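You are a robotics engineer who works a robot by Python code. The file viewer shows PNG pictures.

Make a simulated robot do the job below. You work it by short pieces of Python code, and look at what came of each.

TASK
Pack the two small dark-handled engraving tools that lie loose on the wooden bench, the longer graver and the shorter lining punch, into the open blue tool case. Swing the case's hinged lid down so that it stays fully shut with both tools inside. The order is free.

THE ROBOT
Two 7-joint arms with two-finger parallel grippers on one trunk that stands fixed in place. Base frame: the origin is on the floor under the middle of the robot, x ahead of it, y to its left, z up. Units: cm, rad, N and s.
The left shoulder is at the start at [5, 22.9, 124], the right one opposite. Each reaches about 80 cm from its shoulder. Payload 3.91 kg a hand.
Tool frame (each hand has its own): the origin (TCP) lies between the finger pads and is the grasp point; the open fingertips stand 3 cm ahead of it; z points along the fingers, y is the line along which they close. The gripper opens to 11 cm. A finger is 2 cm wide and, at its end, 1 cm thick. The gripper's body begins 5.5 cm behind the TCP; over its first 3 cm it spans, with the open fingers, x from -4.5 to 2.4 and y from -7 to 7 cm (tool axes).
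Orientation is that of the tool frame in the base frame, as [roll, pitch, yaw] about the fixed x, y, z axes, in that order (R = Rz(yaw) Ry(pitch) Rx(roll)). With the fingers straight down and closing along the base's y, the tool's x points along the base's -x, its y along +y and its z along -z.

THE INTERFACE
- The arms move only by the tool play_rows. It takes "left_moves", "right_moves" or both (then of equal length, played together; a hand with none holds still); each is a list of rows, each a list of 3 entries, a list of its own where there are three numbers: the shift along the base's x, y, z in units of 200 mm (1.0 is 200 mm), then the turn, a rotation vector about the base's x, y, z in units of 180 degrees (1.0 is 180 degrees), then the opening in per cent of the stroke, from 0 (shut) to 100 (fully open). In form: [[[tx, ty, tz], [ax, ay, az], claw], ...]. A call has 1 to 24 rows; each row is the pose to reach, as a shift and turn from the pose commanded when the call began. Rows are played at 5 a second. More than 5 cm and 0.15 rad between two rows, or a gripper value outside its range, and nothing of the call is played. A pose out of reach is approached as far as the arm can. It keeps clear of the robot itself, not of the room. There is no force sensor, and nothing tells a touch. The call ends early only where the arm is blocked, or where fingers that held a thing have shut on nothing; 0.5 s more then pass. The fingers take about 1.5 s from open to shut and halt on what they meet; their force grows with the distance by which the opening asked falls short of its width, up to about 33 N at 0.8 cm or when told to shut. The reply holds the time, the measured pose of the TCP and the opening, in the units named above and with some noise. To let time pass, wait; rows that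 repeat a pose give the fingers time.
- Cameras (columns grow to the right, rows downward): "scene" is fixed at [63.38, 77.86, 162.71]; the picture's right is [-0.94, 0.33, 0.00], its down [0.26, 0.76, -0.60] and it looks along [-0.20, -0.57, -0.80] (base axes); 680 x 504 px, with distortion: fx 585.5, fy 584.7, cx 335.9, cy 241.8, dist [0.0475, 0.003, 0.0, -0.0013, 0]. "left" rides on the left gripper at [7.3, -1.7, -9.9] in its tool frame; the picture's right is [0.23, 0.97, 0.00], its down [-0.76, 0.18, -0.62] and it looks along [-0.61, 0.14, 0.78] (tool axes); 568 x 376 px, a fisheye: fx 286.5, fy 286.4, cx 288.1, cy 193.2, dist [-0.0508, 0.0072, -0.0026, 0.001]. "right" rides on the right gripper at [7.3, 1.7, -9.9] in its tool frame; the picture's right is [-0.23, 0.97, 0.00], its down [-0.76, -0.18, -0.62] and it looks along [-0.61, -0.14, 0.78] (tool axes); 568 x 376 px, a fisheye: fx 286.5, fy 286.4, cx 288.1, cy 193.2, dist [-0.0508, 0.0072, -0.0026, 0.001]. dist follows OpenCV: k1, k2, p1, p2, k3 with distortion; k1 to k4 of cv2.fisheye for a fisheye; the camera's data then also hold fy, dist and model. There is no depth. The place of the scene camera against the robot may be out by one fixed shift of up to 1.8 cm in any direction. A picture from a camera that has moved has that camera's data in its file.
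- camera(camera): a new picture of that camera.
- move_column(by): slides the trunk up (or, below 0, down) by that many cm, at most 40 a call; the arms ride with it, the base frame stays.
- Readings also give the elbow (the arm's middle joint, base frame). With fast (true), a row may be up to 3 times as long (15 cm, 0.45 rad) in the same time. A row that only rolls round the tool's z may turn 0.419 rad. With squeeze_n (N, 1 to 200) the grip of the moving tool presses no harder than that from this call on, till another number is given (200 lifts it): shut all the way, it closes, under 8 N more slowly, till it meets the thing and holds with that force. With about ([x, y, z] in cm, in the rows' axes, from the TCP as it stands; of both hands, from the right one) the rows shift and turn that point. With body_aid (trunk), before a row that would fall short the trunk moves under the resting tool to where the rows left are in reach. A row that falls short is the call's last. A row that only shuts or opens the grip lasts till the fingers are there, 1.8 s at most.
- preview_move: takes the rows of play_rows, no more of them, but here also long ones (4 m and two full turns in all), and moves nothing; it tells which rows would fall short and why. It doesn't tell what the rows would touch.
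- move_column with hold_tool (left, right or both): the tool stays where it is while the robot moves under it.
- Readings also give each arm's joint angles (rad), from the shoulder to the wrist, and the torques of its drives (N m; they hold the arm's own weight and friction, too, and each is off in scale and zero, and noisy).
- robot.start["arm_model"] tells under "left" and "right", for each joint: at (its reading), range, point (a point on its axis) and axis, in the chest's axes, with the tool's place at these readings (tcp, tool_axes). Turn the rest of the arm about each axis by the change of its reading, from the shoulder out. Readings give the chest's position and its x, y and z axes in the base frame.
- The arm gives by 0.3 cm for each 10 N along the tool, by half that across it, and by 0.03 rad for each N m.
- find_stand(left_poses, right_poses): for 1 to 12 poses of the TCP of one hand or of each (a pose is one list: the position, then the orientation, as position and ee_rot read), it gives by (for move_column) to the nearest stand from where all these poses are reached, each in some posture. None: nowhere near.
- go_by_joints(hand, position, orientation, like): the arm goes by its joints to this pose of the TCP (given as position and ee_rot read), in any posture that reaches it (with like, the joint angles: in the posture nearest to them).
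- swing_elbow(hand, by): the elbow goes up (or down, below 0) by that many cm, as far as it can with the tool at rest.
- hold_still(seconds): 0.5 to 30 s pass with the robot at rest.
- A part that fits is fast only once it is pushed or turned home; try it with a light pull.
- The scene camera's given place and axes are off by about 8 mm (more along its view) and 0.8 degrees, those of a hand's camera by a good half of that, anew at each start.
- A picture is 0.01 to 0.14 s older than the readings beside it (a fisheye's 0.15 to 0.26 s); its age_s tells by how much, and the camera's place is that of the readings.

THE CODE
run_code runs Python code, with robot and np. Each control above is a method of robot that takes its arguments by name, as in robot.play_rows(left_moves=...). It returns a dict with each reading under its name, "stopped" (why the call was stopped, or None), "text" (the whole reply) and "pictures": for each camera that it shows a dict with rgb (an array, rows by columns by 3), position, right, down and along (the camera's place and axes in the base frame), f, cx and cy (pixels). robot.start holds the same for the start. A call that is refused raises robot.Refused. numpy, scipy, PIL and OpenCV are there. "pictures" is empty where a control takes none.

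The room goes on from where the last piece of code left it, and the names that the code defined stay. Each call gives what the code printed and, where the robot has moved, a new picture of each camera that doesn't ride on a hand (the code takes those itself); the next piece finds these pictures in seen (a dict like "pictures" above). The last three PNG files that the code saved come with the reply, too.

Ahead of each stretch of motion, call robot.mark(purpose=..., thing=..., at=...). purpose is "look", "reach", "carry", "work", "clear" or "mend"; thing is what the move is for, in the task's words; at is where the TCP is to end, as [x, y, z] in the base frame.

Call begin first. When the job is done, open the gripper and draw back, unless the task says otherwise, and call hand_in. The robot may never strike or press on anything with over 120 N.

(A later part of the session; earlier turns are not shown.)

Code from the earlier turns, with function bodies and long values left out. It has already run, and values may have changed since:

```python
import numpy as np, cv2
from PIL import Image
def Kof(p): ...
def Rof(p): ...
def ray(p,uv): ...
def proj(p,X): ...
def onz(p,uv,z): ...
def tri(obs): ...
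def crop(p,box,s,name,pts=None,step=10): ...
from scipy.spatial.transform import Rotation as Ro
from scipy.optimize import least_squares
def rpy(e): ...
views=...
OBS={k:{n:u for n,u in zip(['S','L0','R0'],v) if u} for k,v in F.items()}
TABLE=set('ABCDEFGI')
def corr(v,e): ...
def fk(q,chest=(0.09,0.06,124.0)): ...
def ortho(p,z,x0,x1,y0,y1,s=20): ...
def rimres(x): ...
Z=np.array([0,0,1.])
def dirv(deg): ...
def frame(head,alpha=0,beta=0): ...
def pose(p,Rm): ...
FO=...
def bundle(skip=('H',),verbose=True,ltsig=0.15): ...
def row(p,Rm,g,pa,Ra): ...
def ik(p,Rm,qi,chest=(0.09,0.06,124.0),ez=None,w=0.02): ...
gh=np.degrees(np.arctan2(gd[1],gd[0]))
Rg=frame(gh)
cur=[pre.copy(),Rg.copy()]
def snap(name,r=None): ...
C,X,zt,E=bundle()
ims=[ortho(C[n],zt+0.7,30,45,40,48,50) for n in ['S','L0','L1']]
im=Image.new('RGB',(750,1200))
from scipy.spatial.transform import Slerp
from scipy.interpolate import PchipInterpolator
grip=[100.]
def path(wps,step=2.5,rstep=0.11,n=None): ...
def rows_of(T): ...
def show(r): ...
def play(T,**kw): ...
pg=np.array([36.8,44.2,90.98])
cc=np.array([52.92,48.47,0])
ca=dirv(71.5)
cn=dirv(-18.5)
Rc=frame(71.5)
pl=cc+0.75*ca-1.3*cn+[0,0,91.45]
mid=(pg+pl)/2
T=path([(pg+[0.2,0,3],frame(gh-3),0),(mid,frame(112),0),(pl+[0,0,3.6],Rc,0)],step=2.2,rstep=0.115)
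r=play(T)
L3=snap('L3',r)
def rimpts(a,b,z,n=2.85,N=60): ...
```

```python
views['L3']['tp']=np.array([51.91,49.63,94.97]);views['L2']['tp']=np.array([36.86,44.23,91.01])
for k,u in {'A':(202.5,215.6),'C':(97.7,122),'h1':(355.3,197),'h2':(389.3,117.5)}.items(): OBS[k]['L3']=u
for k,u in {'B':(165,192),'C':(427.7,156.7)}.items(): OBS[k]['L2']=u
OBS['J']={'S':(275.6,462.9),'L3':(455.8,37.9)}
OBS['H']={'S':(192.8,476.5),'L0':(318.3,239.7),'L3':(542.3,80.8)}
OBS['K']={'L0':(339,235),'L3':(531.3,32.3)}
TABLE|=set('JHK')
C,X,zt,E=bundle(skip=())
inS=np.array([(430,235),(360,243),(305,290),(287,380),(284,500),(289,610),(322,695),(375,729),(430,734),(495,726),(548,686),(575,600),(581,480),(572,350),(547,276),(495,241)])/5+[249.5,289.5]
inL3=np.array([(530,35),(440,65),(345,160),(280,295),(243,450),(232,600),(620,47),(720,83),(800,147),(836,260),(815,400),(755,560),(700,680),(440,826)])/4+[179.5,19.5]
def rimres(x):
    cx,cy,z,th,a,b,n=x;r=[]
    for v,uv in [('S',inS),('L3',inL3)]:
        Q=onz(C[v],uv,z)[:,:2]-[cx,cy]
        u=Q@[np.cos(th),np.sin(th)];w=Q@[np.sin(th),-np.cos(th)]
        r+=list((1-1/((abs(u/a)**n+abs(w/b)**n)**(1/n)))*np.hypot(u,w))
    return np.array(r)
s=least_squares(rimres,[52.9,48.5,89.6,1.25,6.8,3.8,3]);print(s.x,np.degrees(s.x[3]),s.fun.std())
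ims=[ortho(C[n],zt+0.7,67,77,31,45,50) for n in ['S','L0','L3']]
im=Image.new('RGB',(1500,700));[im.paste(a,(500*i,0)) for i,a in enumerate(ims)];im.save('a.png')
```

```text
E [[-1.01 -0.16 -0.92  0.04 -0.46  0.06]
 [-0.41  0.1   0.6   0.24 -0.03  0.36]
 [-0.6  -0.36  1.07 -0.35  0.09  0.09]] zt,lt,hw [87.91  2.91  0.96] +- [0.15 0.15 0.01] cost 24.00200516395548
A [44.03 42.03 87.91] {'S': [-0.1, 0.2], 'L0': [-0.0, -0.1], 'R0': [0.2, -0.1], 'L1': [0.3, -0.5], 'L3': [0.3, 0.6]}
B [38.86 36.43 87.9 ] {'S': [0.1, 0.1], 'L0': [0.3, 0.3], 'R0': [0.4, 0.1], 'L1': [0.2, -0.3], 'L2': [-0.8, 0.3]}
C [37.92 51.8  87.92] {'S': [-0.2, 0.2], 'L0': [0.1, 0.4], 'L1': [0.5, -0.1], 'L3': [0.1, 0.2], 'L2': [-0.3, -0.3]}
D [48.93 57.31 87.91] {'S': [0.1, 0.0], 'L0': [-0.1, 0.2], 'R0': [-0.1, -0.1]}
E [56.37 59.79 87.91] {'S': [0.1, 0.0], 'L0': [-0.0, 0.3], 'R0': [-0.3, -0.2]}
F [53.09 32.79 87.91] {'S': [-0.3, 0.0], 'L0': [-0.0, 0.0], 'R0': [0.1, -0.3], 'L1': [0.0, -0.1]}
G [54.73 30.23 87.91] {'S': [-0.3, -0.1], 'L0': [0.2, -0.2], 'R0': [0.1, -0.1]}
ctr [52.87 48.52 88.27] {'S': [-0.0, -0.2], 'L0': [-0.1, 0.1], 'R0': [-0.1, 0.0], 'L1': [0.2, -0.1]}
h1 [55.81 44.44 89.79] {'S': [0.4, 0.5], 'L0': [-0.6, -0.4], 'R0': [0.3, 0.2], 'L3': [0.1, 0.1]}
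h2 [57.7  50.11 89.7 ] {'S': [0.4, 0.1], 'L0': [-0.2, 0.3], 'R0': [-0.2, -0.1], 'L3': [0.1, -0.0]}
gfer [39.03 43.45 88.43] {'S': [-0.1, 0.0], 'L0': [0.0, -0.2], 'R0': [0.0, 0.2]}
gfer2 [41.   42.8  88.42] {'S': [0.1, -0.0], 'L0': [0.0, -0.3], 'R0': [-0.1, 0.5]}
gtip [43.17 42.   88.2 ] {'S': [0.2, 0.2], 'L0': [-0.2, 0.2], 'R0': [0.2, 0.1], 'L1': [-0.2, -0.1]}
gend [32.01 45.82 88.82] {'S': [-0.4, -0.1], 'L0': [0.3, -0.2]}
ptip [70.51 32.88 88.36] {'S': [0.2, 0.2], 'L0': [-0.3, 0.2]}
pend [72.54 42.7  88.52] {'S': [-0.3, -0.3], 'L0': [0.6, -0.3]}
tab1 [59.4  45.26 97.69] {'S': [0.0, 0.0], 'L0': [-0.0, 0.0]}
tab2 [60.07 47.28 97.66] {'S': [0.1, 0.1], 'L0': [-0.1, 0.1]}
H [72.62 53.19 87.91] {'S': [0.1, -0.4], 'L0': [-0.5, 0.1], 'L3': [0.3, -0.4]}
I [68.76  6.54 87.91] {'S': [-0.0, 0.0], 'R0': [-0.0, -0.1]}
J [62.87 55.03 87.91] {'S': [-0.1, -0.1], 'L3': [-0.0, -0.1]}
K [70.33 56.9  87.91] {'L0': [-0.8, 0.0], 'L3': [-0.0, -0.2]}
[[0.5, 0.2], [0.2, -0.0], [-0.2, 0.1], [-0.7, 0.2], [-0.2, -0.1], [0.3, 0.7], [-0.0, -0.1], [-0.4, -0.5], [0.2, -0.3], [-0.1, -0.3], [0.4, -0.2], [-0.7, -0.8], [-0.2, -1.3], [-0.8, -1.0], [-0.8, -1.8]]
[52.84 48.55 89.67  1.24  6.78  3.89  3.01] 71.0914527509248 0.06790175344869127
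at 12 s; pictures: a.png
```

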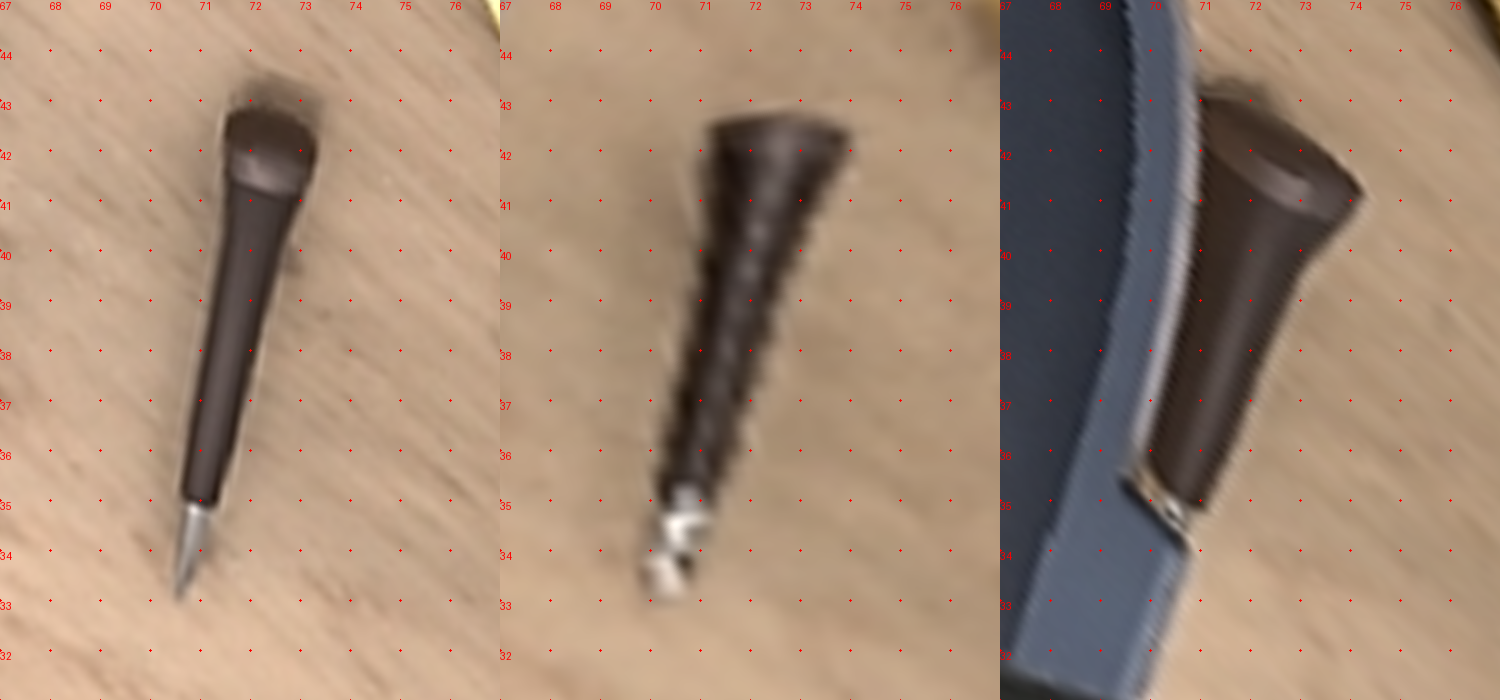

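```python
cc=np.array([52.86,48.53,0])
pl=np.array([51.93,49.59,91.45])
T=path([(pl,Rc,0)],step=1.2)
robot.mark(purpose='carry',thing='graver',at=pl.tolist())
r=play(T+[(pl,Rc,19)])
L4=snap('L4',r)
```

```text
{'stopped': None, 'clock': 13.3, 'left_position': [51.86, 49.65, 91.4], 'left_ee_rot': [3.141, 0.001, 1.247], 'left_grip_width': 2.04, 'left_joint angles': [0.845, 0.843, -0.623, 0.984, 0.998, -1.592, -1.984], 'left_joint torques': [12.01, 5.99, 4.5, 2.64, -0.06, 0.0, -0.05], 'left_elbow': [21.92, 45.27, 110.95], 'chest position': [0.04, 0.02, 123.93]}
cmd [51.93 49.59 91.45] fk [51.93 49.62 91.42]
tcp from cam [51.93 49.71 91.6 ] cmd [51.93 49.59 91.45] rot err [-0.28 -0.04 -0.2 ]
fk [51.93 49.62 91.42]
at 13 s; pictures: scene, a.png
```

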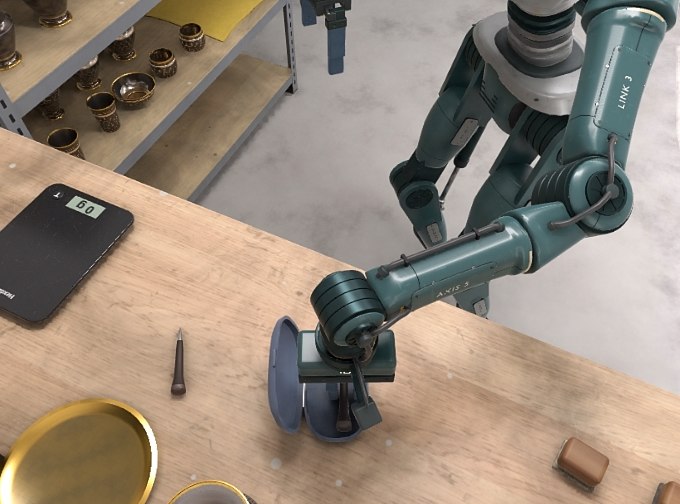

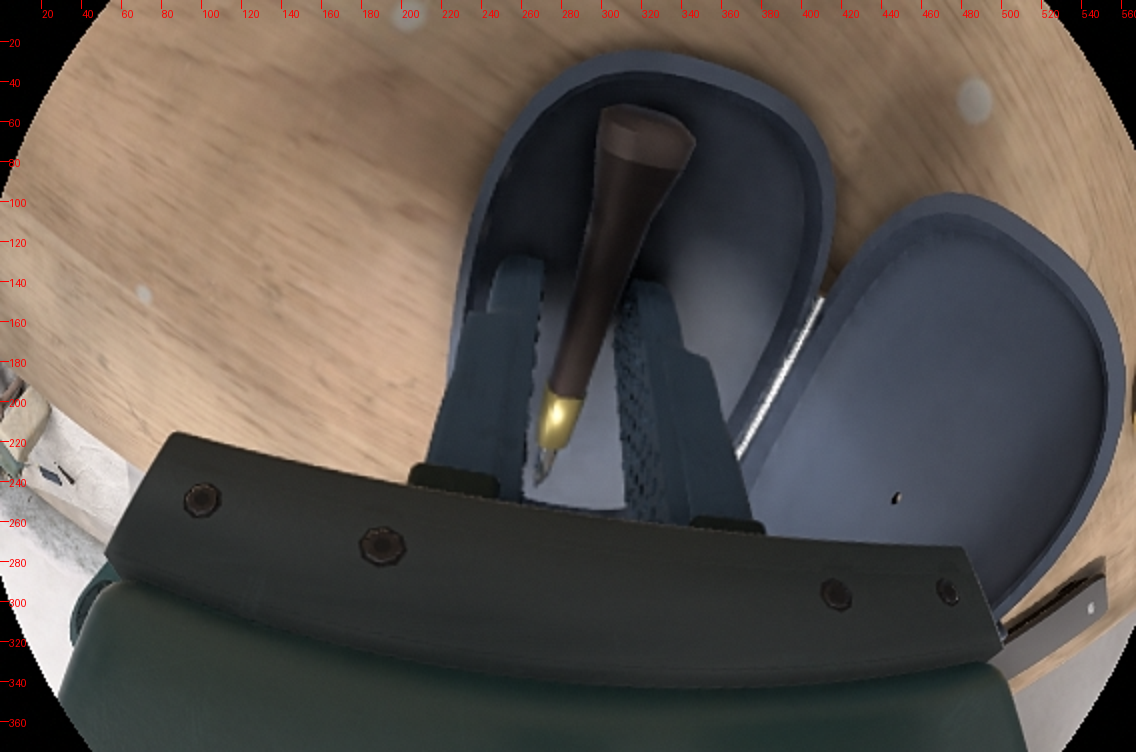

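```python
LT=2.91;zt=87.91
G=np.array([71.77,39.0,zt+0.12])
def gp(Rm,G=G): return G-Rm@[-0.96,0,LT]
by=17
for head,al,be in [(72,45,0),(70,50,0),(68.5,50,0),(68.5,45,0),(66,50,0),(66,45,0),(63.5,45,0),(61,45,0),(66,45,3),(68.5,48,4),(58.5,40,0)]:
    Rm=frame(head,al,be);p=gp(Rm)+[0,0,by]
    w=p-19*Rm[:,2]
    T=[(pl+[0,0,5],Rc,19),(np.array([58,45,106.]),frame(68,20),25),(p+[-2,-1,3],Rm,30),(p,Rm,30)]
    print(head,al,be,p,w,round(np.linalg.norm(w-[5.05,22.93,123.93]),2),robot.preview_move(left_moves=rows_of(T))['text'])
```

```text
72 45 0 [ 71.34  37.69 107.77] [ 67.19  24.91 121.2 ] 62.23 left hand would fall short: row 4 (row 4: joint 4 at its end (1 is at the shoulder); short by 2.0 cm and 0.0 rad; no clear posture reaches the last pose from here; it does with the tool turned by [0.279, -0.367, -0.262] rad about the base axes; with body_aid the robot looks for a place from which the rows are in reach)
70 50 0 [ 71.22  37.49 107.64] [ 66.24  23.81 119.85] 61.33 every row is in reach
68.5 50 0 [ 71.18  37.5  107.64] [ 65.84  23.96 119.85] 60.94 every row is in reach
68.5 45 0 [ 71.26  37.72 107.77] [ 66.34  25.22 121.2 ] 61.39 left hand would fall short: row 4 (row 4: the arm is stretched; short by 0.5 cm and 0.0 rad; no clear posture reaches the last pose from here; it does with the tool turned by [0.244, -0.384, -0.262] rad about the base axes; with body_aid the robot looks for a place from which the rows are in reach)
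66 50 0 [ 71.11  37.53 107.64] [ 65.19  24.23 119.85] 60.3 every row is in reach
66 45 0 [ 71.21  37.74 107.77] [ 65.74  25.47 121.2 ] 60.81 every row is in reach
63.5 45 0 [ 71.15  37.77 107.77] [ 65.16  25.74 121.2 ] 60.24 every row is in reach
61 45 0 [ 71.1   37.79 107.77] [ 64.59  26.04 121.2 ] 59.68 every row is in reach
66 45 3 [ 71.08  37.8  107.76] [ 64.97  25.81 121.18] 60.05 every row is in reach
68.5 48 4 [ 71.04  37.65 107.68] [ 65.04  24.84 120.37] 60.13 every row is in reach
58.5 40 0 [ 71.18  38.03 107.88] [ 64.8   27.62 122.43] 59.95 every row is in reach
at 13 s; pictures: scene
```

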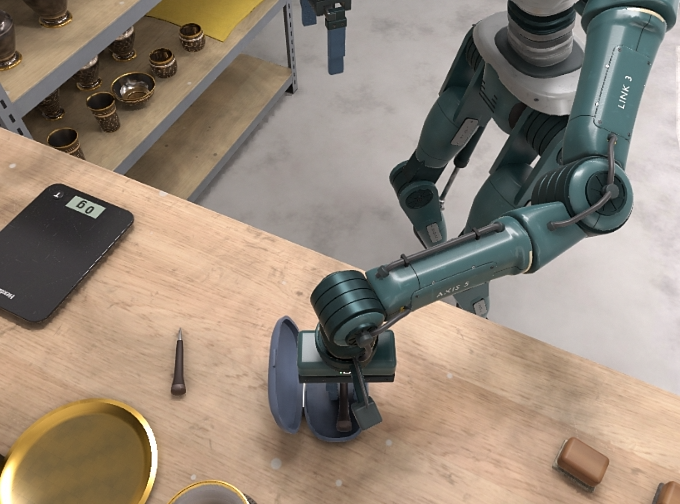

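```python
by=15
Rp=frame(63.5,45,0);pp=gp(Rp)
top=pp+[0,0,by+4]
T=path([(pl+[0,0,4],Rc,19),(np.array([53.5,48.3,102.5]),frame(70.5,8),22),(np.array([62,42.8,108.5]),frame(67,27),28),(top,Rp,30)],step=2.6)
print(len(T),robot.preview_move(left_moves=rows_of(T))['text'])
robot.mark(purpose='reach',thing='lining punch',at=pp.tolist())
r=play(T)
if not r['stopped']:
    r=robot.move_column(by=-by);print(r['text']);cur[0]=cur[0]-[0,0,by]
L5=snap('L5',r)
crop(L5,(180,0,500,260),4,'b.png',proj(C['L5'],np.array(list(X.values()))))
```

```text
15 every row is in reach
{'stopped': None, 'clock': 16.8, 'left_position': [71.0, 37.83, 109.62], 'left_ee_rot': [3.14, -0.787, 1.109], 'left_grip_width': 3.15, 'left_joint angles': [1.431, 0.262, -1.038, 0.504, 0.318, -1.45, -1.854], 'left_joint torques': [17.87, 0.22, 2.73, 2.54, -0.59, 0.2, -0.11], 'left_elbow': [35.24, 29.42, 120.64], 'chest position': [0.05, 0.05, 123.93]}
cmd [ 71.15  37.77 109.77] fk [ 71.05  37.77 109.6 ]
clock: 19.4
left_position: [71.03, 37.71, 94.66]
left_ee_rot: [3.141, -0.784, 1.108]
left_grip_width: 3.15
left_joint angles: [1.431, 0.26, -1.04, 0.501, 0.319, -1.447, -1.852]
left_joint torques: [17.14, 1.22, 2.22, 2.57, -0.63, 0.24, 0.0]
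left_elbow: [35.16, 29.12, 105.8]
right_position: [40.79, 8.25, 99.06]
right_ee_rot: [-3.141, -0.001, -3.141]
right_grip_width: 11.01
right_joint angles: [1.758, 0.01, -1.503, 1.452, -1.393, 1.662, -1.684]
right_joint torques: [13.0, 0.79, 4.83, 0.45, -0.09, 0.15, -0.16]
right_elbow: [35.79, -21.25, 115.09]
trunk travel left (down, up): [-31.0, 19.3]
chest position: [-0.07, -0.01, 109.07]
chest axes: [[1.0, 0.0, 0.0], [0.0, 1.0, 0.0], [0.0, 0.0, 1.0]]
tcp from cam [71.   37.75 94.77] cmd [71.15 37.77 94.77] rot err [-0.12  0.07 -0.29]
fk [70.97 37.65 94.68]
at 19 s; pictures: scene, a.png, b.png
```

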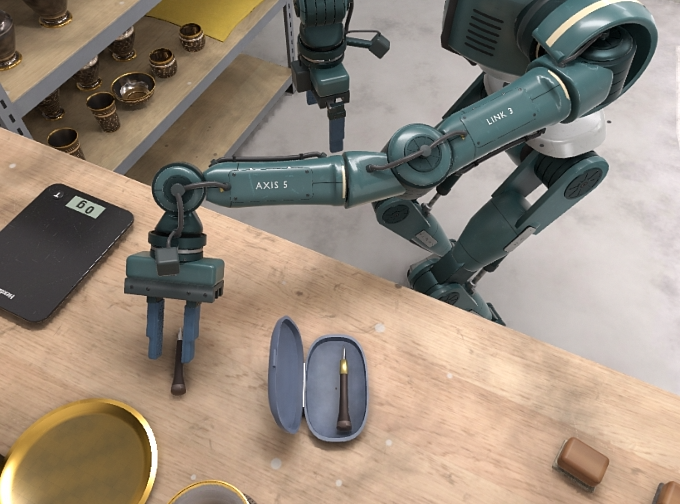

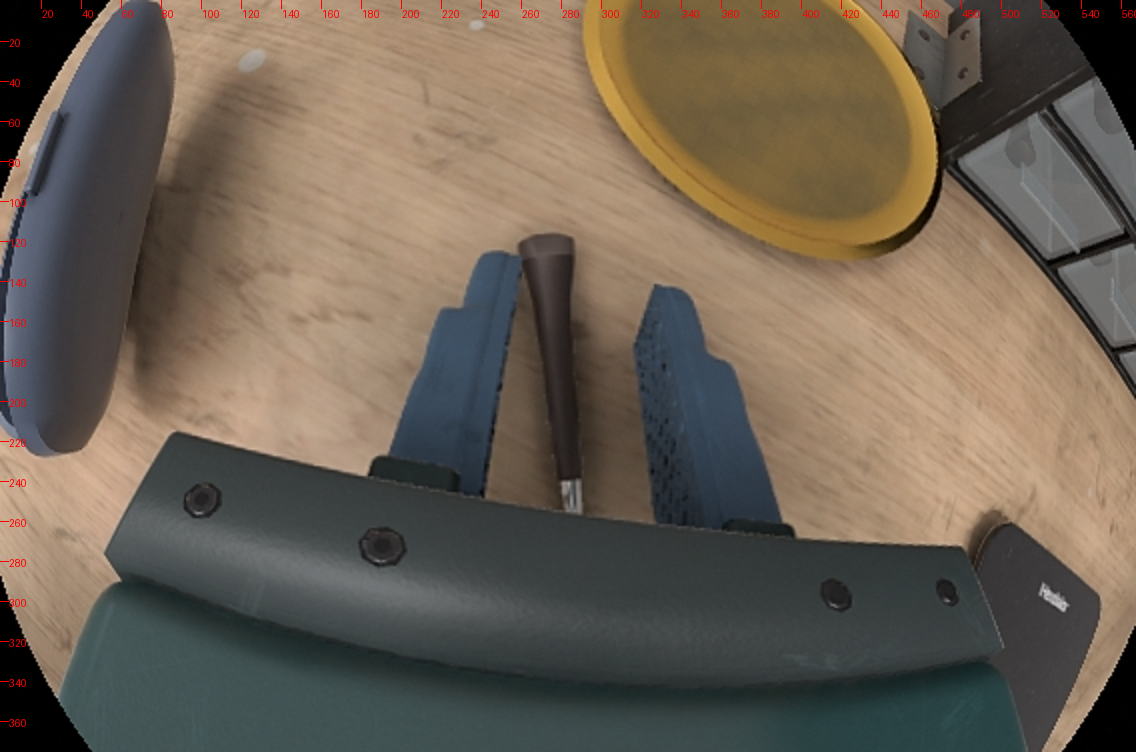

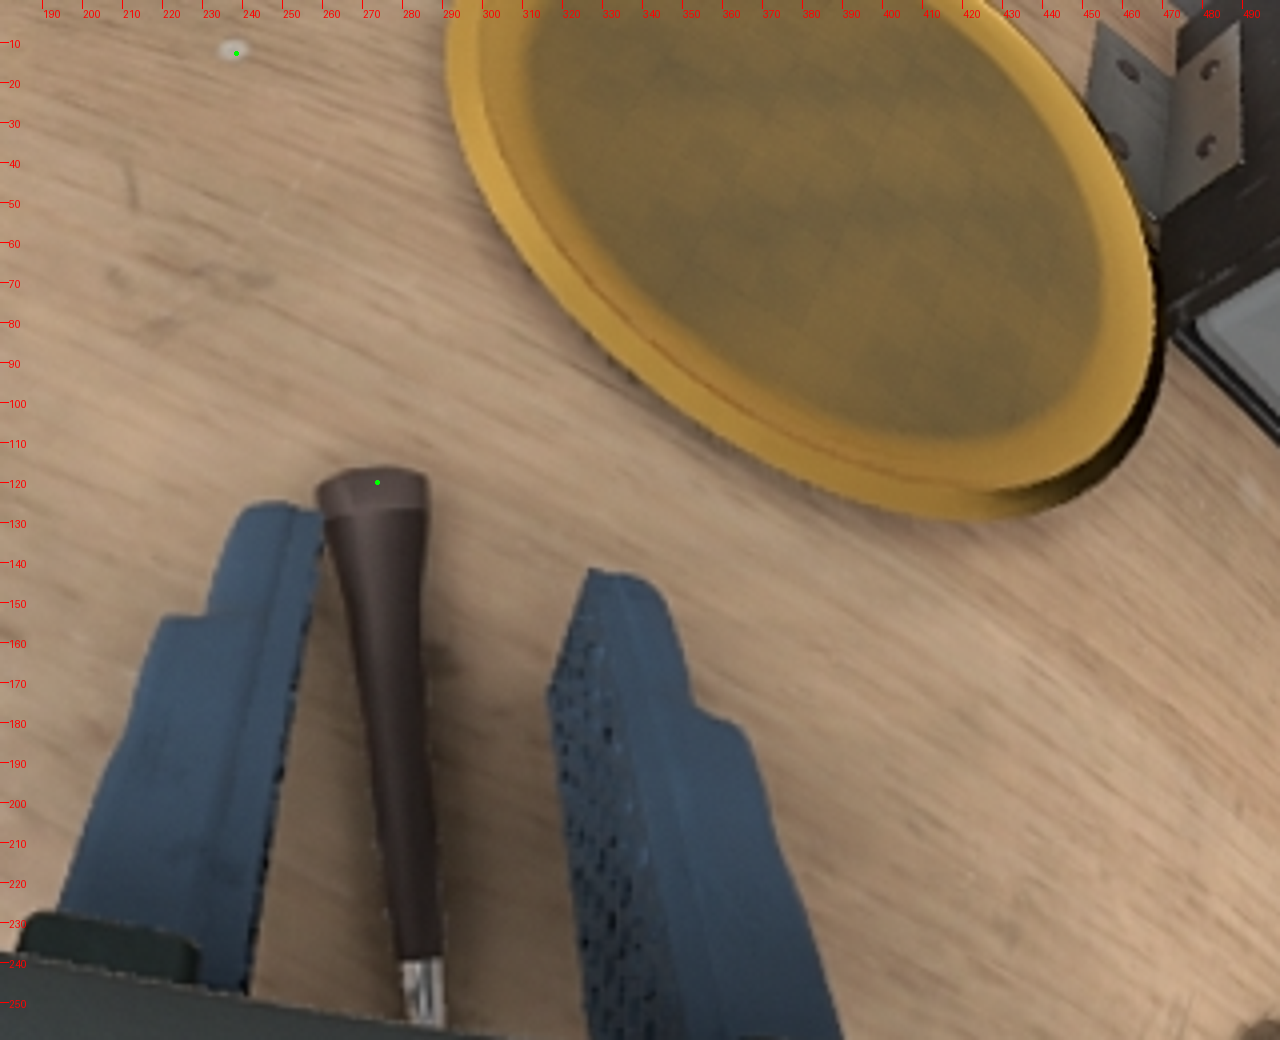

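```python
views['L5']['tp']=np.array([71.0,37.71,94.70])
OBS['H']['L5']=(237.7,11.8);OBS['J']['L5']=(125.6,29.9)
FO+=[('L5','L5',1,1.575,(326.8,141.2),1),('L5','L5',-1,1.575,(316,171.3),1)]
C,X,zt,E=bundle(skip=(),verbose=False)
print(onz(C['L5'],(272.7,122),zt+.88),onz(C['L5'],(284.7,238),zt+.42),onz(C['L5'],(277.5,175),zt+.63))
# check the bench height by matching its texture between views
def g(im):
    a=np.array(im.convert('L'),np.float32);return cv2.GaussianBlur(a,(0,0),1.5)-cv2.GaussianBlur(a,(0,0),12)
for dz in [-.4,-.3,-.2,-.1,0,.1,.2,.3,.4]:
    a=g(ortho(C['S'],zt+dz,65,74,44,52,20));b=g(ortho(C['L5'],zt+dz,65,74,44,52,20))
    print(dz,round(np.corrcoef(a.ravel(),b.ravel())[0,1],3),end='; ')
ims=[ortho(C[n],zt+0.63,67,77,31,45,50) for n in ['S','L5']]
im=Image.new('RGB',(1000,700));[im.paste(a,(500*i,0)) for i,a in enumerate(ims)];im.save('a.png')
crop(seen['scene'],(250,300,390,450),6,'b.png')
```

```text
E [[-1.01 -0.13 -0.92 -0.   -0.43  0.08]
 [-0.42  0.09  0.52  0.23 -0.01  0.33]
 [-0.6  -0.37  1.   -0.36  0.08  0.08]] zt,lt,hw [88.    2.84  0.96] +- [0.07 0.07 0.01] cost 29.575591696223597
[72.33 42.44 88.88] [70.94 35.14 88.42] [71.66 39.06 88.63]
-0.4 0.315; -0.3 0.466; -0.2 0.683; -0.1 0.887; 0 0.96; 0.1 0.859; 0.2 0.659; 0.3 0.466; 0.4 0.332;
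at 19 s; pictures: a.png, b.png
```

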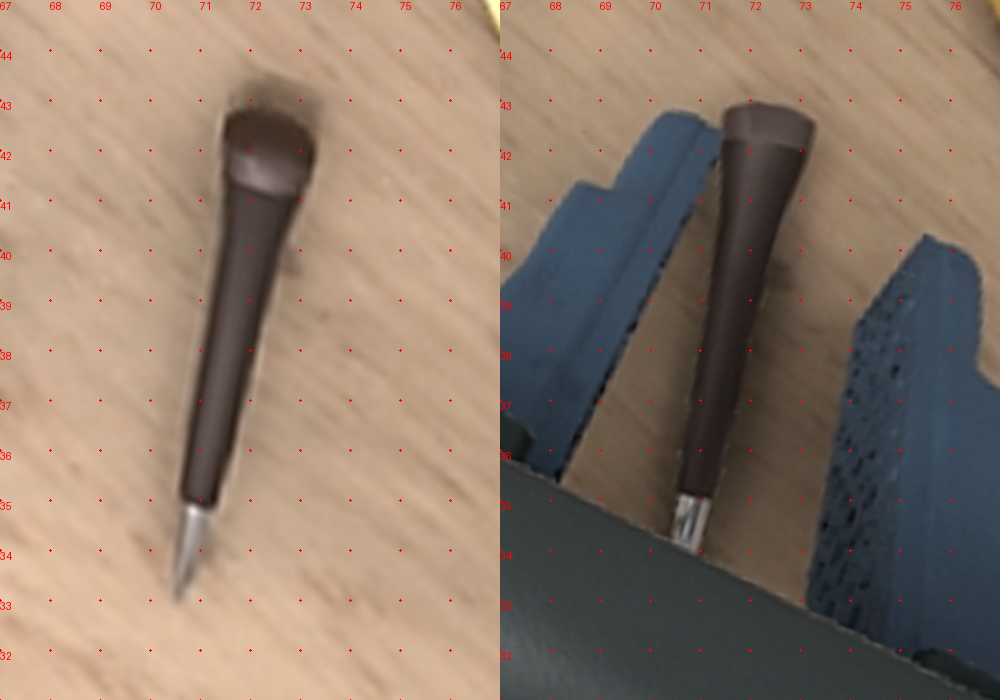

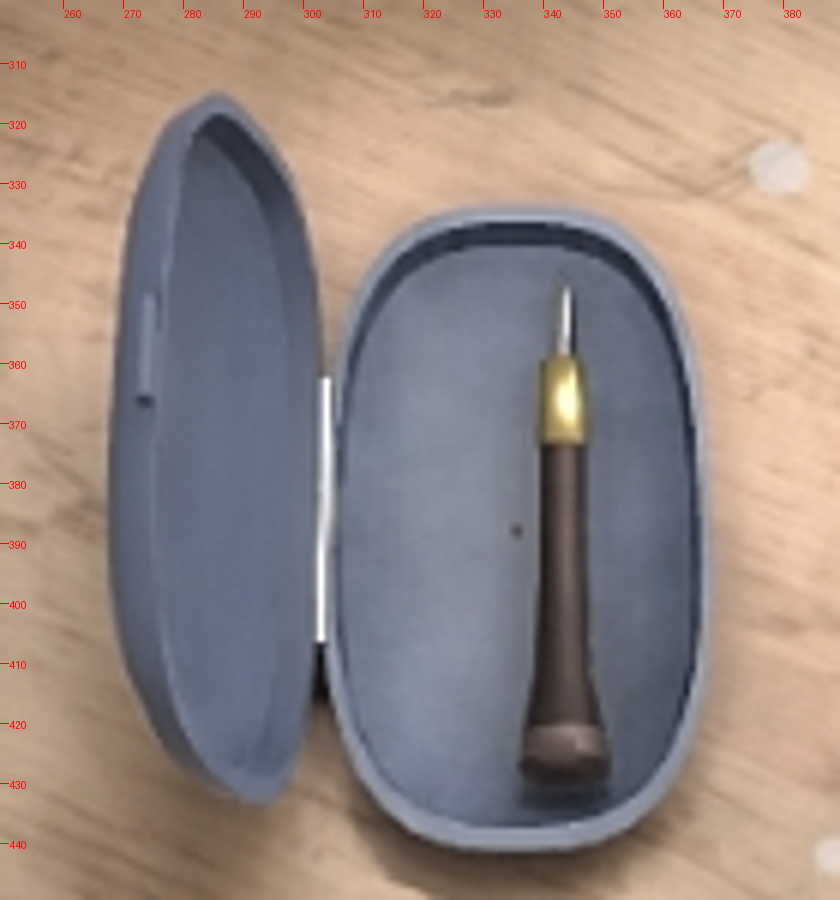

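```python
LT=2.84
pa=gp(Rp,np.array([71.66,39.05,88.1]))
pp=cur[0]+(pa-views['L5']['tp']);print(pa,pp)
T=path([(pp,Rp,30)],step=1.2)+[(pp,Rp,0)]
print(robot.preview_move(left_moves=rows_of(T))['text'])
robot.mark(purpose='reach',thing='lining punch',at=pp.tolist())
r=play(T,squeeze_n=15)
L6=snap('L6',r)
crop(L6,(220,60,380,280),5,'b.png')
```

```text
[71.07 37.86 90.79] [71.22 37.92 90.85]
every row is in reach
{'stopped': None, 'clock': 22.4, 'left_position': [71.15, 37.79, 90.91], 'left_ee_rot': [3.139, -0.784, 1.108], 'left_grip_width': 1.16, 'left_joint angles': [1.381, 0.244, -1.044, 0.457, 0.305, -1.377, -1.817], 'left_joint torques': [17.88, 0.99, 2.22, 2.76, -0.6, 0.09, -0.11], 'left_elbow': [35.05, 29.18, 104.52], 'chest position': [-0.07, -0.01, 109.07]}
cmd [71.22 37.92 90.85] fk [71.06 37.81 90.99]
tcp from cam [71.2  37.84 90.97] cmd [71.22 37.92 90.85] rot err [-0.03  0.09 -0.24]
fk [71.06 37.81 90.99]
at 22 s; pictures: scene, a.png, b.png
```

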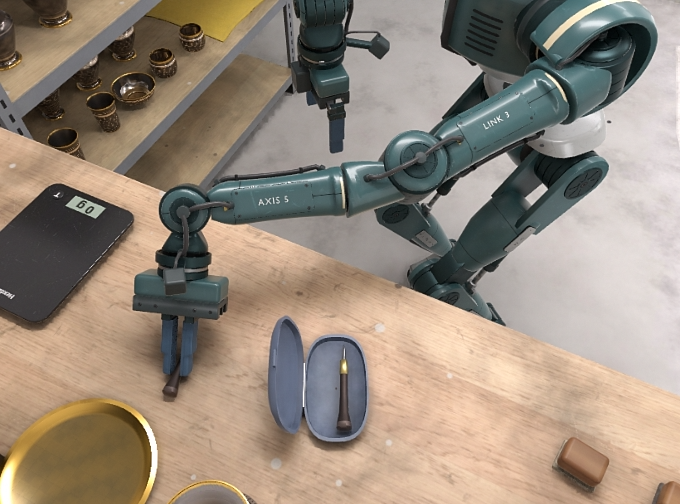

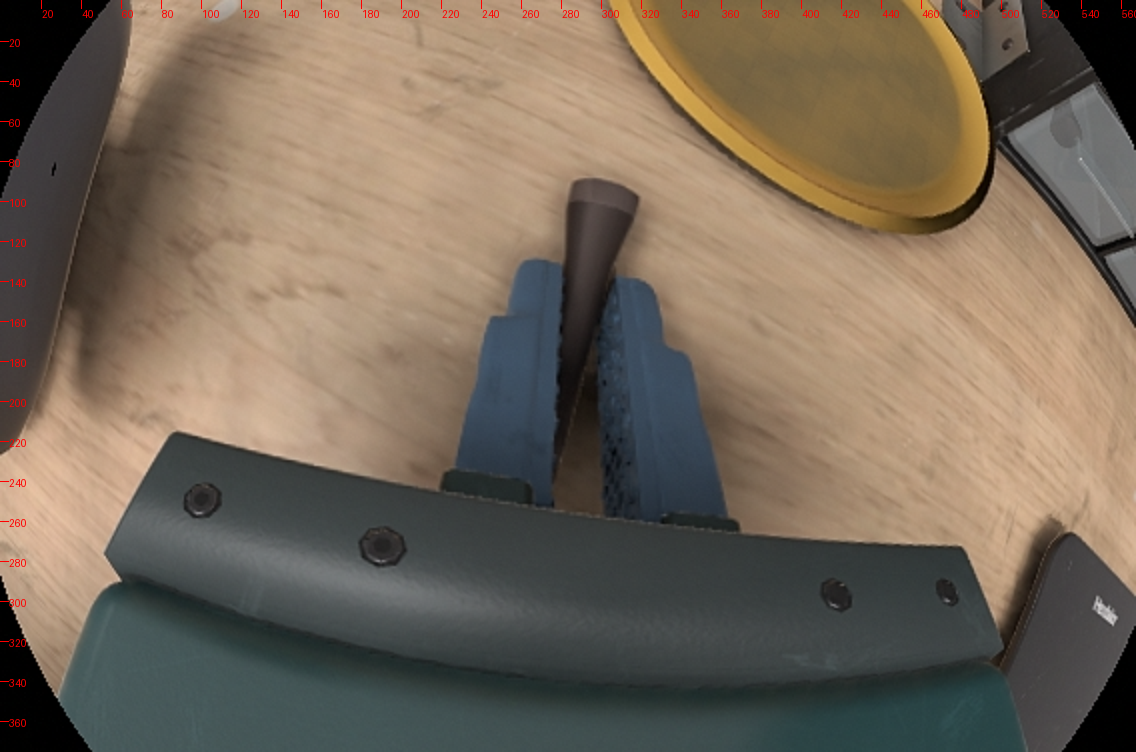

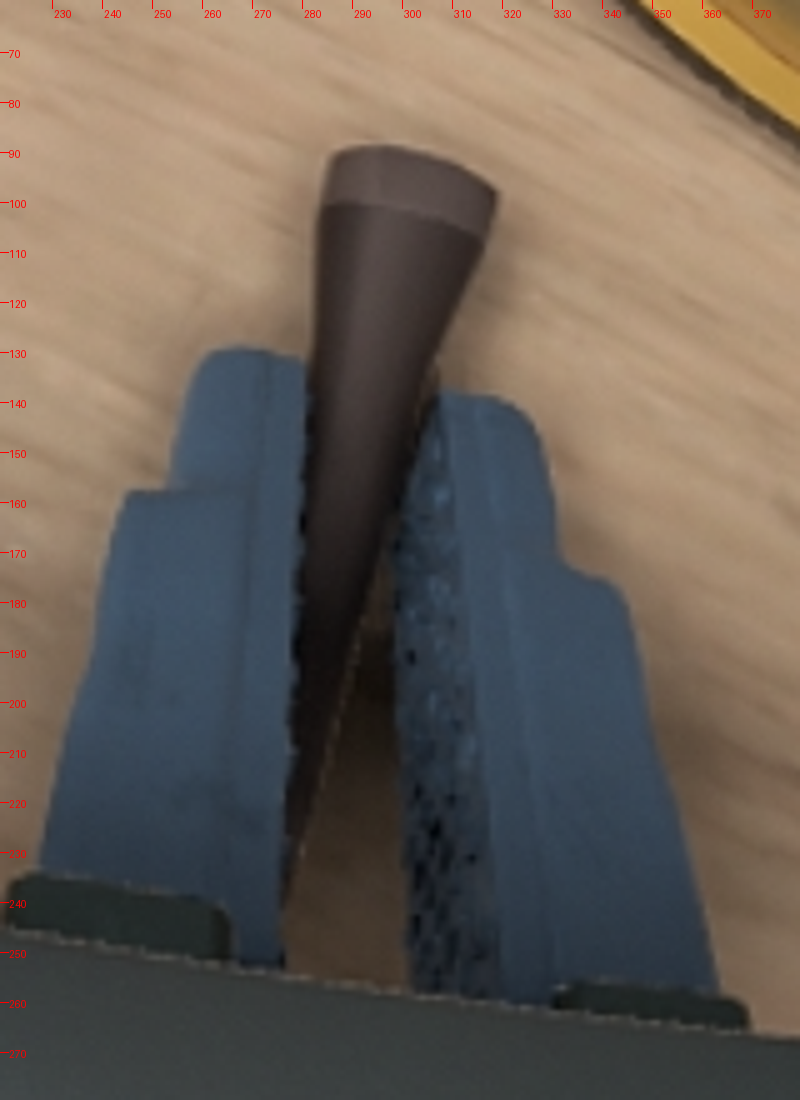

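```python
from scipy.spatial import cKDTree
views['L6']['tp']=np.array([71.14,37.81,90.96])
tp6,R6=views['L6']['tp'],Rp
butt=onz(C['L6'],(302,94),zt+.88);sh=onz(C['L6'],(285.5,175),zt+.6);print(butt,sh,onz(C['S'],(169.3,391.5),zt+.88))
dv=(butt-sh)/np.linalg.norm(butt-sh);print(np.degrees(np.arctan2(dv[1],dv[0])))
buttT=(butt-tp6)@R6;dvT=dv@R6
print(X['ctr'],X['h1'],X['h2'],X['tab1'],X['tab2'])
cc=np.array([*X['ctr'][:2],0]);HG=(X['h1']+X['h2'])/2
def cs(p): p=np.array(p)-cc;return np.stack([p@ca,p@cn,p[...,2]],-1)
print('hinge',cs(HG),'tab',cs((X['tab1']+X['tab2'])/2))
print('graver',cs(onz(C['S'],(343.5,426),zt+.3+.9)),cs(onz(C['S'],(343.3,345),zt+.3+.3)))
def lidP(u,s,d,th):
    t=np.radians(th);es=-np.cos(t)*cn+np.sin(t)*Z;ed=np.sin(t)*cn+np.cos(t)*Z
    return HG+np.multiply.outer(u,ca)+np.multiply.outer(s,es)+np.multiply.outer(d,ed)
def lidring(k,d,th,N=80):
    t=np.linspace(0,2*np.pi,N,endpoint=False);rr=(abs(np.cos(t))**2.9+abs(np.sin(t))**2.9)**(-1/2.9)
    return lidP(7.25*k*rr*np.cos(t),4.12+4.15*k*rr*np.sin(t),np.full(N,d),th)
def lidpts(th): return np.concatenate([lidring(k,d,th,160) for k,d in [(1,0),(1,.5),(.98,1),(.92,1.45),(.8,1.65),(.65,1.7),(.5,1.75),(.35,1.75),(.2,1.75),(.05,1.75)]])
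def boxd(Pw,p,Rm,lo,hi):
    Q=(Pw-p)@Rm;lo=np.array(lo);hi=np.array(hi);d=np.maximum(lo-Q,Q-hi)
    return (np.linalg.norm(np.maximum(d,0),axis=1)+np.minimum(d.max(1),0)).min()
def bodyd(Pw,p,Rm): return min(boxd(Pw,p,Rm,[-2.4,-6.1,-11],[2.4,6.1,-5.5]),boxd(Pw,p,Rm,[-4.5,-3,-12],[0,3,-5.5]))
LP=lidpts(110)
gT=np.array([-0.96+.28,0,LT-.28])
for head,al,be in [(71.5,45,0),(71.5,45,20),(71.5,38,15),(71.5,38,20),(71.5,35,15),(71.5,35,20),(68,38,18),(71.5,38,25),(71.5,30,15)]:
  for u in [0,-.3]:
    Rm=frame(head,al,be)
    p=cc+u*ca+1.8*cn-Rm@gT;p[2]=88.35+.92-(Rm@(buttT-.4*dvT))[2]
    fc=np.array([[-.96,y,LT] for y in(-2,-1,1,2)])
    print(head,al,be,u,'body',round(bodyd(LP,p,Rm),2),'butt',cs(p+Rm@buttT),'tip',cs(p+Rm@(buttT-9.7*dvT)),'fing',cs(p+fc@Rm.T)[[0,3]].ravel())
crop(L4,(180,0,568,340),3,'a.png',proj(C['L4'],lidring(1,0,110)))
crop(L5,(0,0,160,240),4,'b.png',proj(C['L5'],np.r_[lidring(1,0,110),lidring(.92,1.45,110),lidring(.5,1.75,110)]))
```

```text
[73.71 42.51 88.88] [71.62 38.59 88.6 ] [73.43 42.04 88.88]
61.84658599007259
[52.85 48.52 88.37] [55.79 44.44 89.88] [57.68 50.11 89.8 ] [59.38 45.27 97.77] [60.05 47.28 97.74]
hinge [ 0.06  4.08 89.84] tab [ 0.05  7.22 97.76]
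graver [ 5.4  -0.95 89.2 ] [-6.   -1.13 88.6 ]
71.5 45 0 0 body -1.52 butt [ 4.02  2.01 89.3 ] tip [-5.65  1.73 88.69] fing [ 0.   -0.2  88.68  0.    3.8  88.68]
71.5 45 0 -0.3 body -1.32 butt [ 3.72  2.01 89.3 ] tip [-5.95  1.73 88.69] fing [-0.3  -0.2  88.68 -0.3   3.8  88.68]
71.5 45 20 0 body 0.12 butt [ 4.02  1.92 89.3 ] tip [-5.65  1.87 88.63] fing [ 0.    0.06 87.97 -0.    3.81 89.34]
71.5 45 20 -0.3 body 0.19 butt [ 3.72  1.92 89.3 ] tip [-5.95  1.87 88.63] fing [-0.3   0.06 87.97 -0.3   3.81 89.34]
71.5 38 15 0 body 0.11 butt [ 4.02  2.07 89.25] tip [-5.66  1.65 89.73] fing [-0.05 -0.03 88.57 -0.05  3.83 89.6 ]
71.5 38 15 -0.3 body 0.1 butt [ 3.72  2.07 89.25] tip [-5.96  1.65 89.73] fing [-0.35 -0.03 88.57 -0.35  3.83 89.6 ]
71.5 38 20 0 body 0.74 butt [ 4.02  2.09 89.25] tip [-5.66  1.63 89.7 ] fing [-0.05  0.06 88.39 -0.05  3.81 89.76]
71.5 38 20 -0.3 body 0.76 butt [ 3.72  2.09 89.25] tip [-5.96  1.63 89.7 ] fing [-0.35  0.06 88.39 -0.35  3.81 89.76]
71.5 35 15 0 body 0.3 butt [ 4.    2.13 89.23] tip [-5.63  1.58 90.2 ] fing [-0.07 -0.03 88.75 -0.07  3.83 89.79]
71.5 35 15 -0.3 body 0.36 butt [ 3.7   2.13 89.23] tip [-5.93  1.58 90.2 ] fing [-0.37 -0.03 88.75 -0.37  3.83 89.79]
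71.5 35 20 0 body 1.01 butt [ 4.    2.16 89.23] tip [-5.63  1.53 90.15] fing [-0.07  0.05 88.57 -0.07  3.81 89.94]
71.5 35 20 -0.3 body 1.04 butt [ 3.7   2.16 89.23] tip [-5.93  1.53 90.15] fing [-0.37  0.05 88.57 -0.37  3.81 89.94]
68 38 18 0 body 0.83 butt [ 4.    2.33 89.25] tip [-5.64  1.29 89.71] fing [ 0.06  0.02 88.46 -0.17  3.82 89.69]
68 38 18 -0.3 body 0.87 butt [ 3.7   2.33 89.25] tip [-5.94  1.29 89.71] fing [-0.24  0.02 88.46 -0.47  3.82 89.69]
71.5 38 25 0 body 1.43 butt [ 4.02  2.1  89.25] tip [-5.66  1.61 89.66] fing [-0.05  0.15 88.21 -0.05  3.78 89.91]
71.5 38 25 -0.3 body 1.44 butt [ 3.72  2.1  89.25] tip [-5.96  1.61 89.66] fing [-0.35  0.15 88.21 -0.35  3.78 89.91]
71.5 30 15 0 body 0.77 butt [ 3.94  2.22 89.2 ] tip [-5.56  1.45 90.97] fing [-0.1  -0.03 89.06 -0.1   3.83 90.1 ]
71.5 30 15 -0.3 body 0.84 butt [ 3.64  2.22 89.2 ] tip [-5.86  1.45 90.97] fing [-0.4  -0.03 89.06 -0.4   3.83 90.1 ]
at 22 s; pictures: a.png, b.png
```

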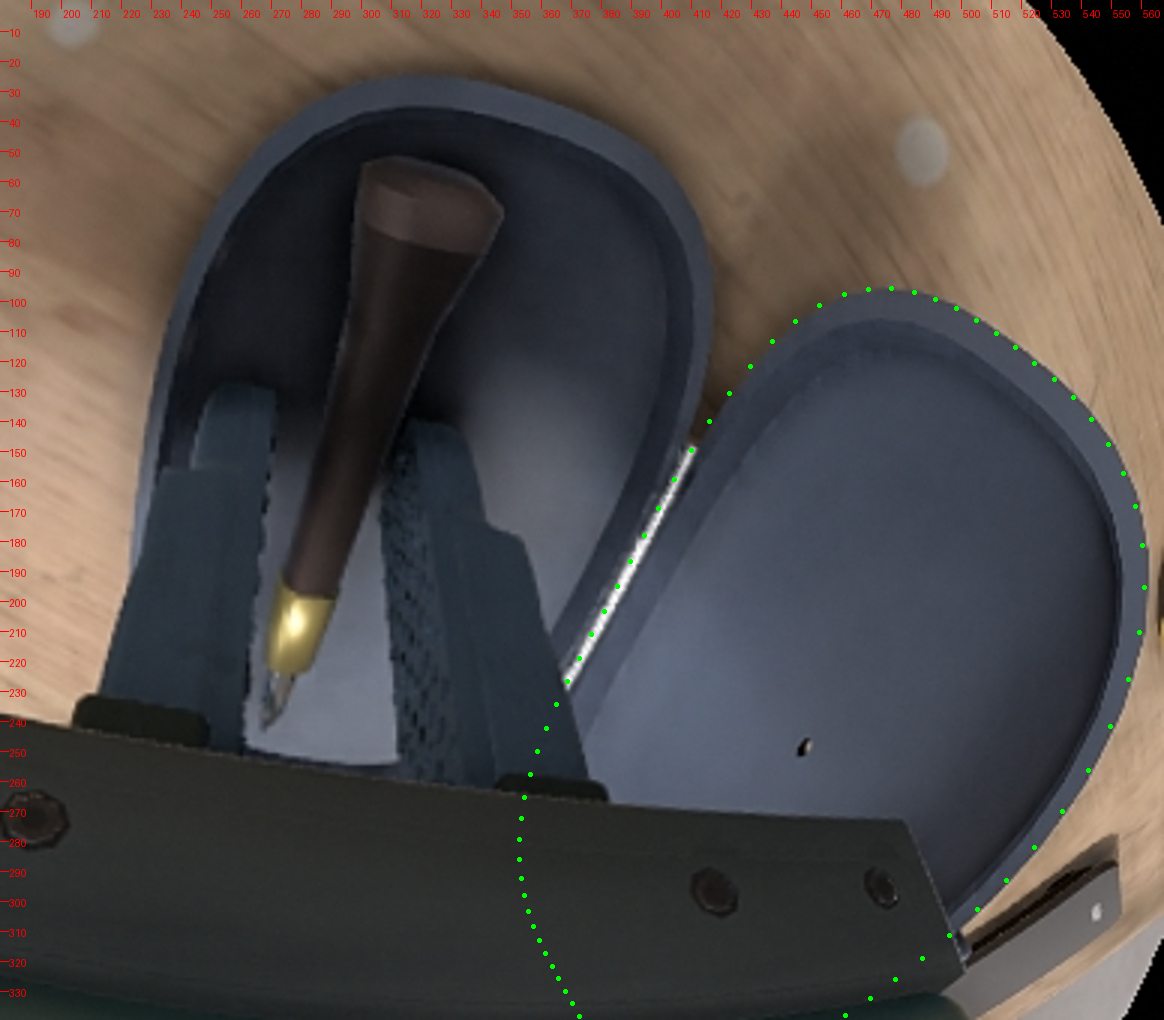

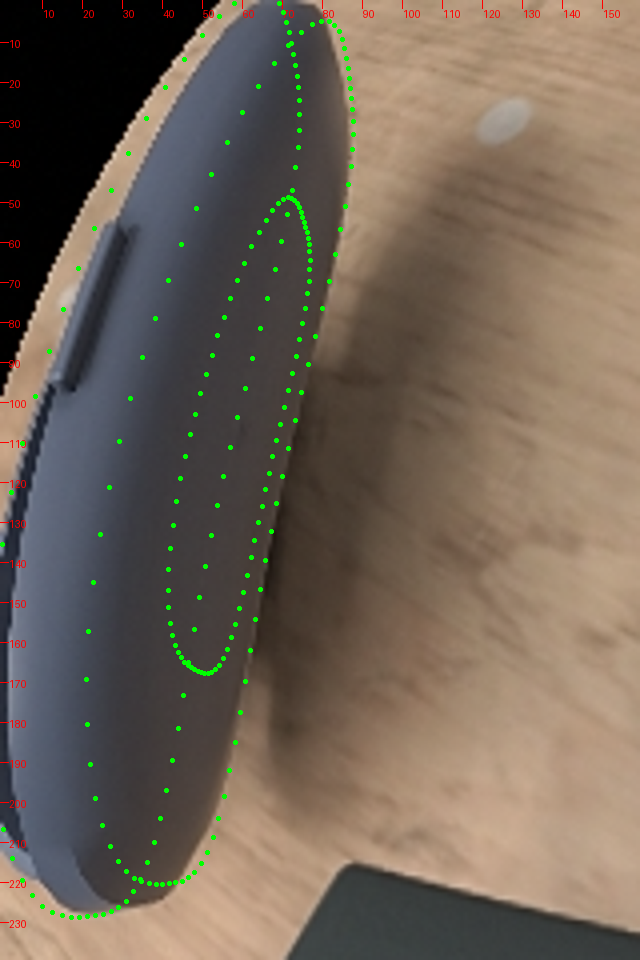

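```python
def cp(u,w,z): return cc+u*ca+w*cn+[0,0,z]
Rq=frame(73,34,22)
pq=cp(.55,1.72,0)-Rq@gT;pq[2]=88.37+.97-(Rq@(buttT-.75*dvT))[2]
def at(u,w,z,Rm,g=0): return (cp(u,w,z)-Rm@gT,Rm,g)
print(cs(cur[0]+Rp@gT),cs(pq+Rq@gT))
T=path([(cur[0]+[-0.3,0,3],Rp,0),at(-2.3,16,99,frame(66,42,6)),at(-1,8,101.5,frame(69.5,38,14)),at(0.1,2.4,98.5,frame(72,35,20)),(pq+[0,0,3.2],Rq,0)],step=2.2)
for p,Rm,_ in T:
    pp_=p+(buttT-np.linspace(0,10,21)[:,None]*dvT)@Rm.T
    print(cs(p+Rm@gT),round(bodyd(LP,p,Rm),1),round(boxd(LP,p,Rm,[-1,-2.1,-5.5],[1,2.1,3]),1),round(cKDTree(LP).query(pp_)[0].min()-.9,1))
print(len(T),robot.preview_move(left_moves=rows_of(T+[(pq,Rq,0)]))['text'])
```

```text
[-2.91 20.97 88.56] [ 0.55  1.72 89.7 ]
[-2.92 20.93 89.5 ] 6.5 10.5 13.0
[-2.99 20.74 91.21] 6.6 10.3 12.3
[-3.04 20.3  93.13] 6.7 9.8 11.4
[-2.92 19.4  95.09] 6.6 9.0 10.3
[-2.7  18.19 96.9 ] 6.8 7.9 9.1
[-2.44 16.83 98.37] 7.1 6.7 7.9
[-2.21 15.43 99.34] 7.3 5.6 6.8
[ -1.94  13.71 100.16] 7.7 4.4 5.7
[ -1.63  11.75 100.86] 8.2 3.4 4.5
[ -1.3    9.73 101.34] 8.5 2.9 3.7
[ -0.97   7.85 101.5 ] 8.9 3.0 3.1
[ -0.62   5.8  101.04] 8.9 3.1 2.4
[ -0.25   3.79 100.02] 8.5 2.7 2.6
[ 0.05  2.51 98.75] 7.8 2.6 3.2
[ 0.29  2.09 97.28] 6.8 2.7 3.5
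[ 0.48  1.81 95.27] 5.4 3.5 3.6
[ 0.54  1.72 93.64] 4.3 3.3 2.8
[ 0.55  1.72 92.9 ] 3.6 3.1 2.2
18 every row is in reach
at 22 s; pictures: scene
```

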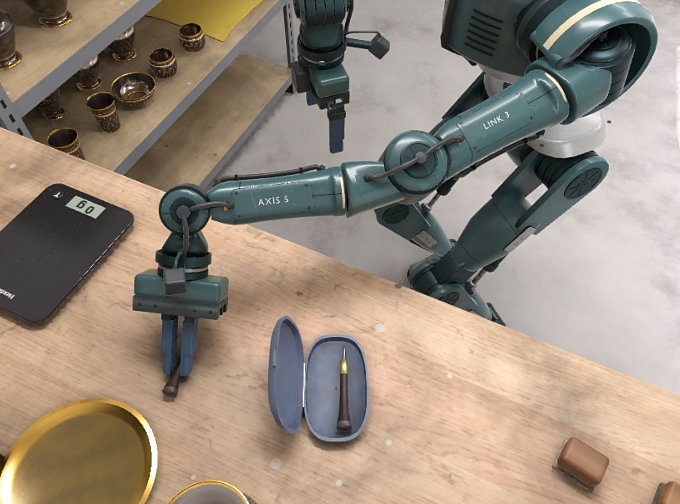

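```python
robot.mark(purpose='carry',thing='lining punch',at=pq.tolist())
r=play(T)
L7=snap('L7',r)
tp7=views['L7']['tp']
PP=tp7+(buttT-np.array([0,3.6,9.7])[:,None]*dvT)@Rq.T
crop(L7,(180,20,500,280),4,'b.png',proj(C['L7'],PP))
S7=robot.camera(camera='scene')['pictures']['scene']
crop(S7,(250,270,420,450),6,'c.png',proj(C['S'],PP))
```

```text
{'stopped': None, 'clock': 26.5, 'left_position': [53.45, 47.67, 95.04], 'left_ee_rot': [2.694, -0.55, 1.514], 'left_grip_width': 1.16, 'left_joint angles': [0.902, 1.093, -0.663, 1.719, 0.668, -1.607, -1.428], 'left_joint torques': [10.5, 6.44, 6.58, 1.52, -0.58, 0.21, -0.02], 'left_elbow': [17.93, 49.91, 100.58], 'chest position': [0.04, 0.07, 108.94]}
cmd [53.51 47.94 95.22] fk [53.38 47.76 95.15]
tcp from cam [53.3  47.7  95.23] cmd [53.51 47.94 95.22] rot err [ 0.27  0.42 -0.37]
fk [53.38 47.76 95.15]
at 26 s; pictures: scene, a.png, b.png, c.png
```

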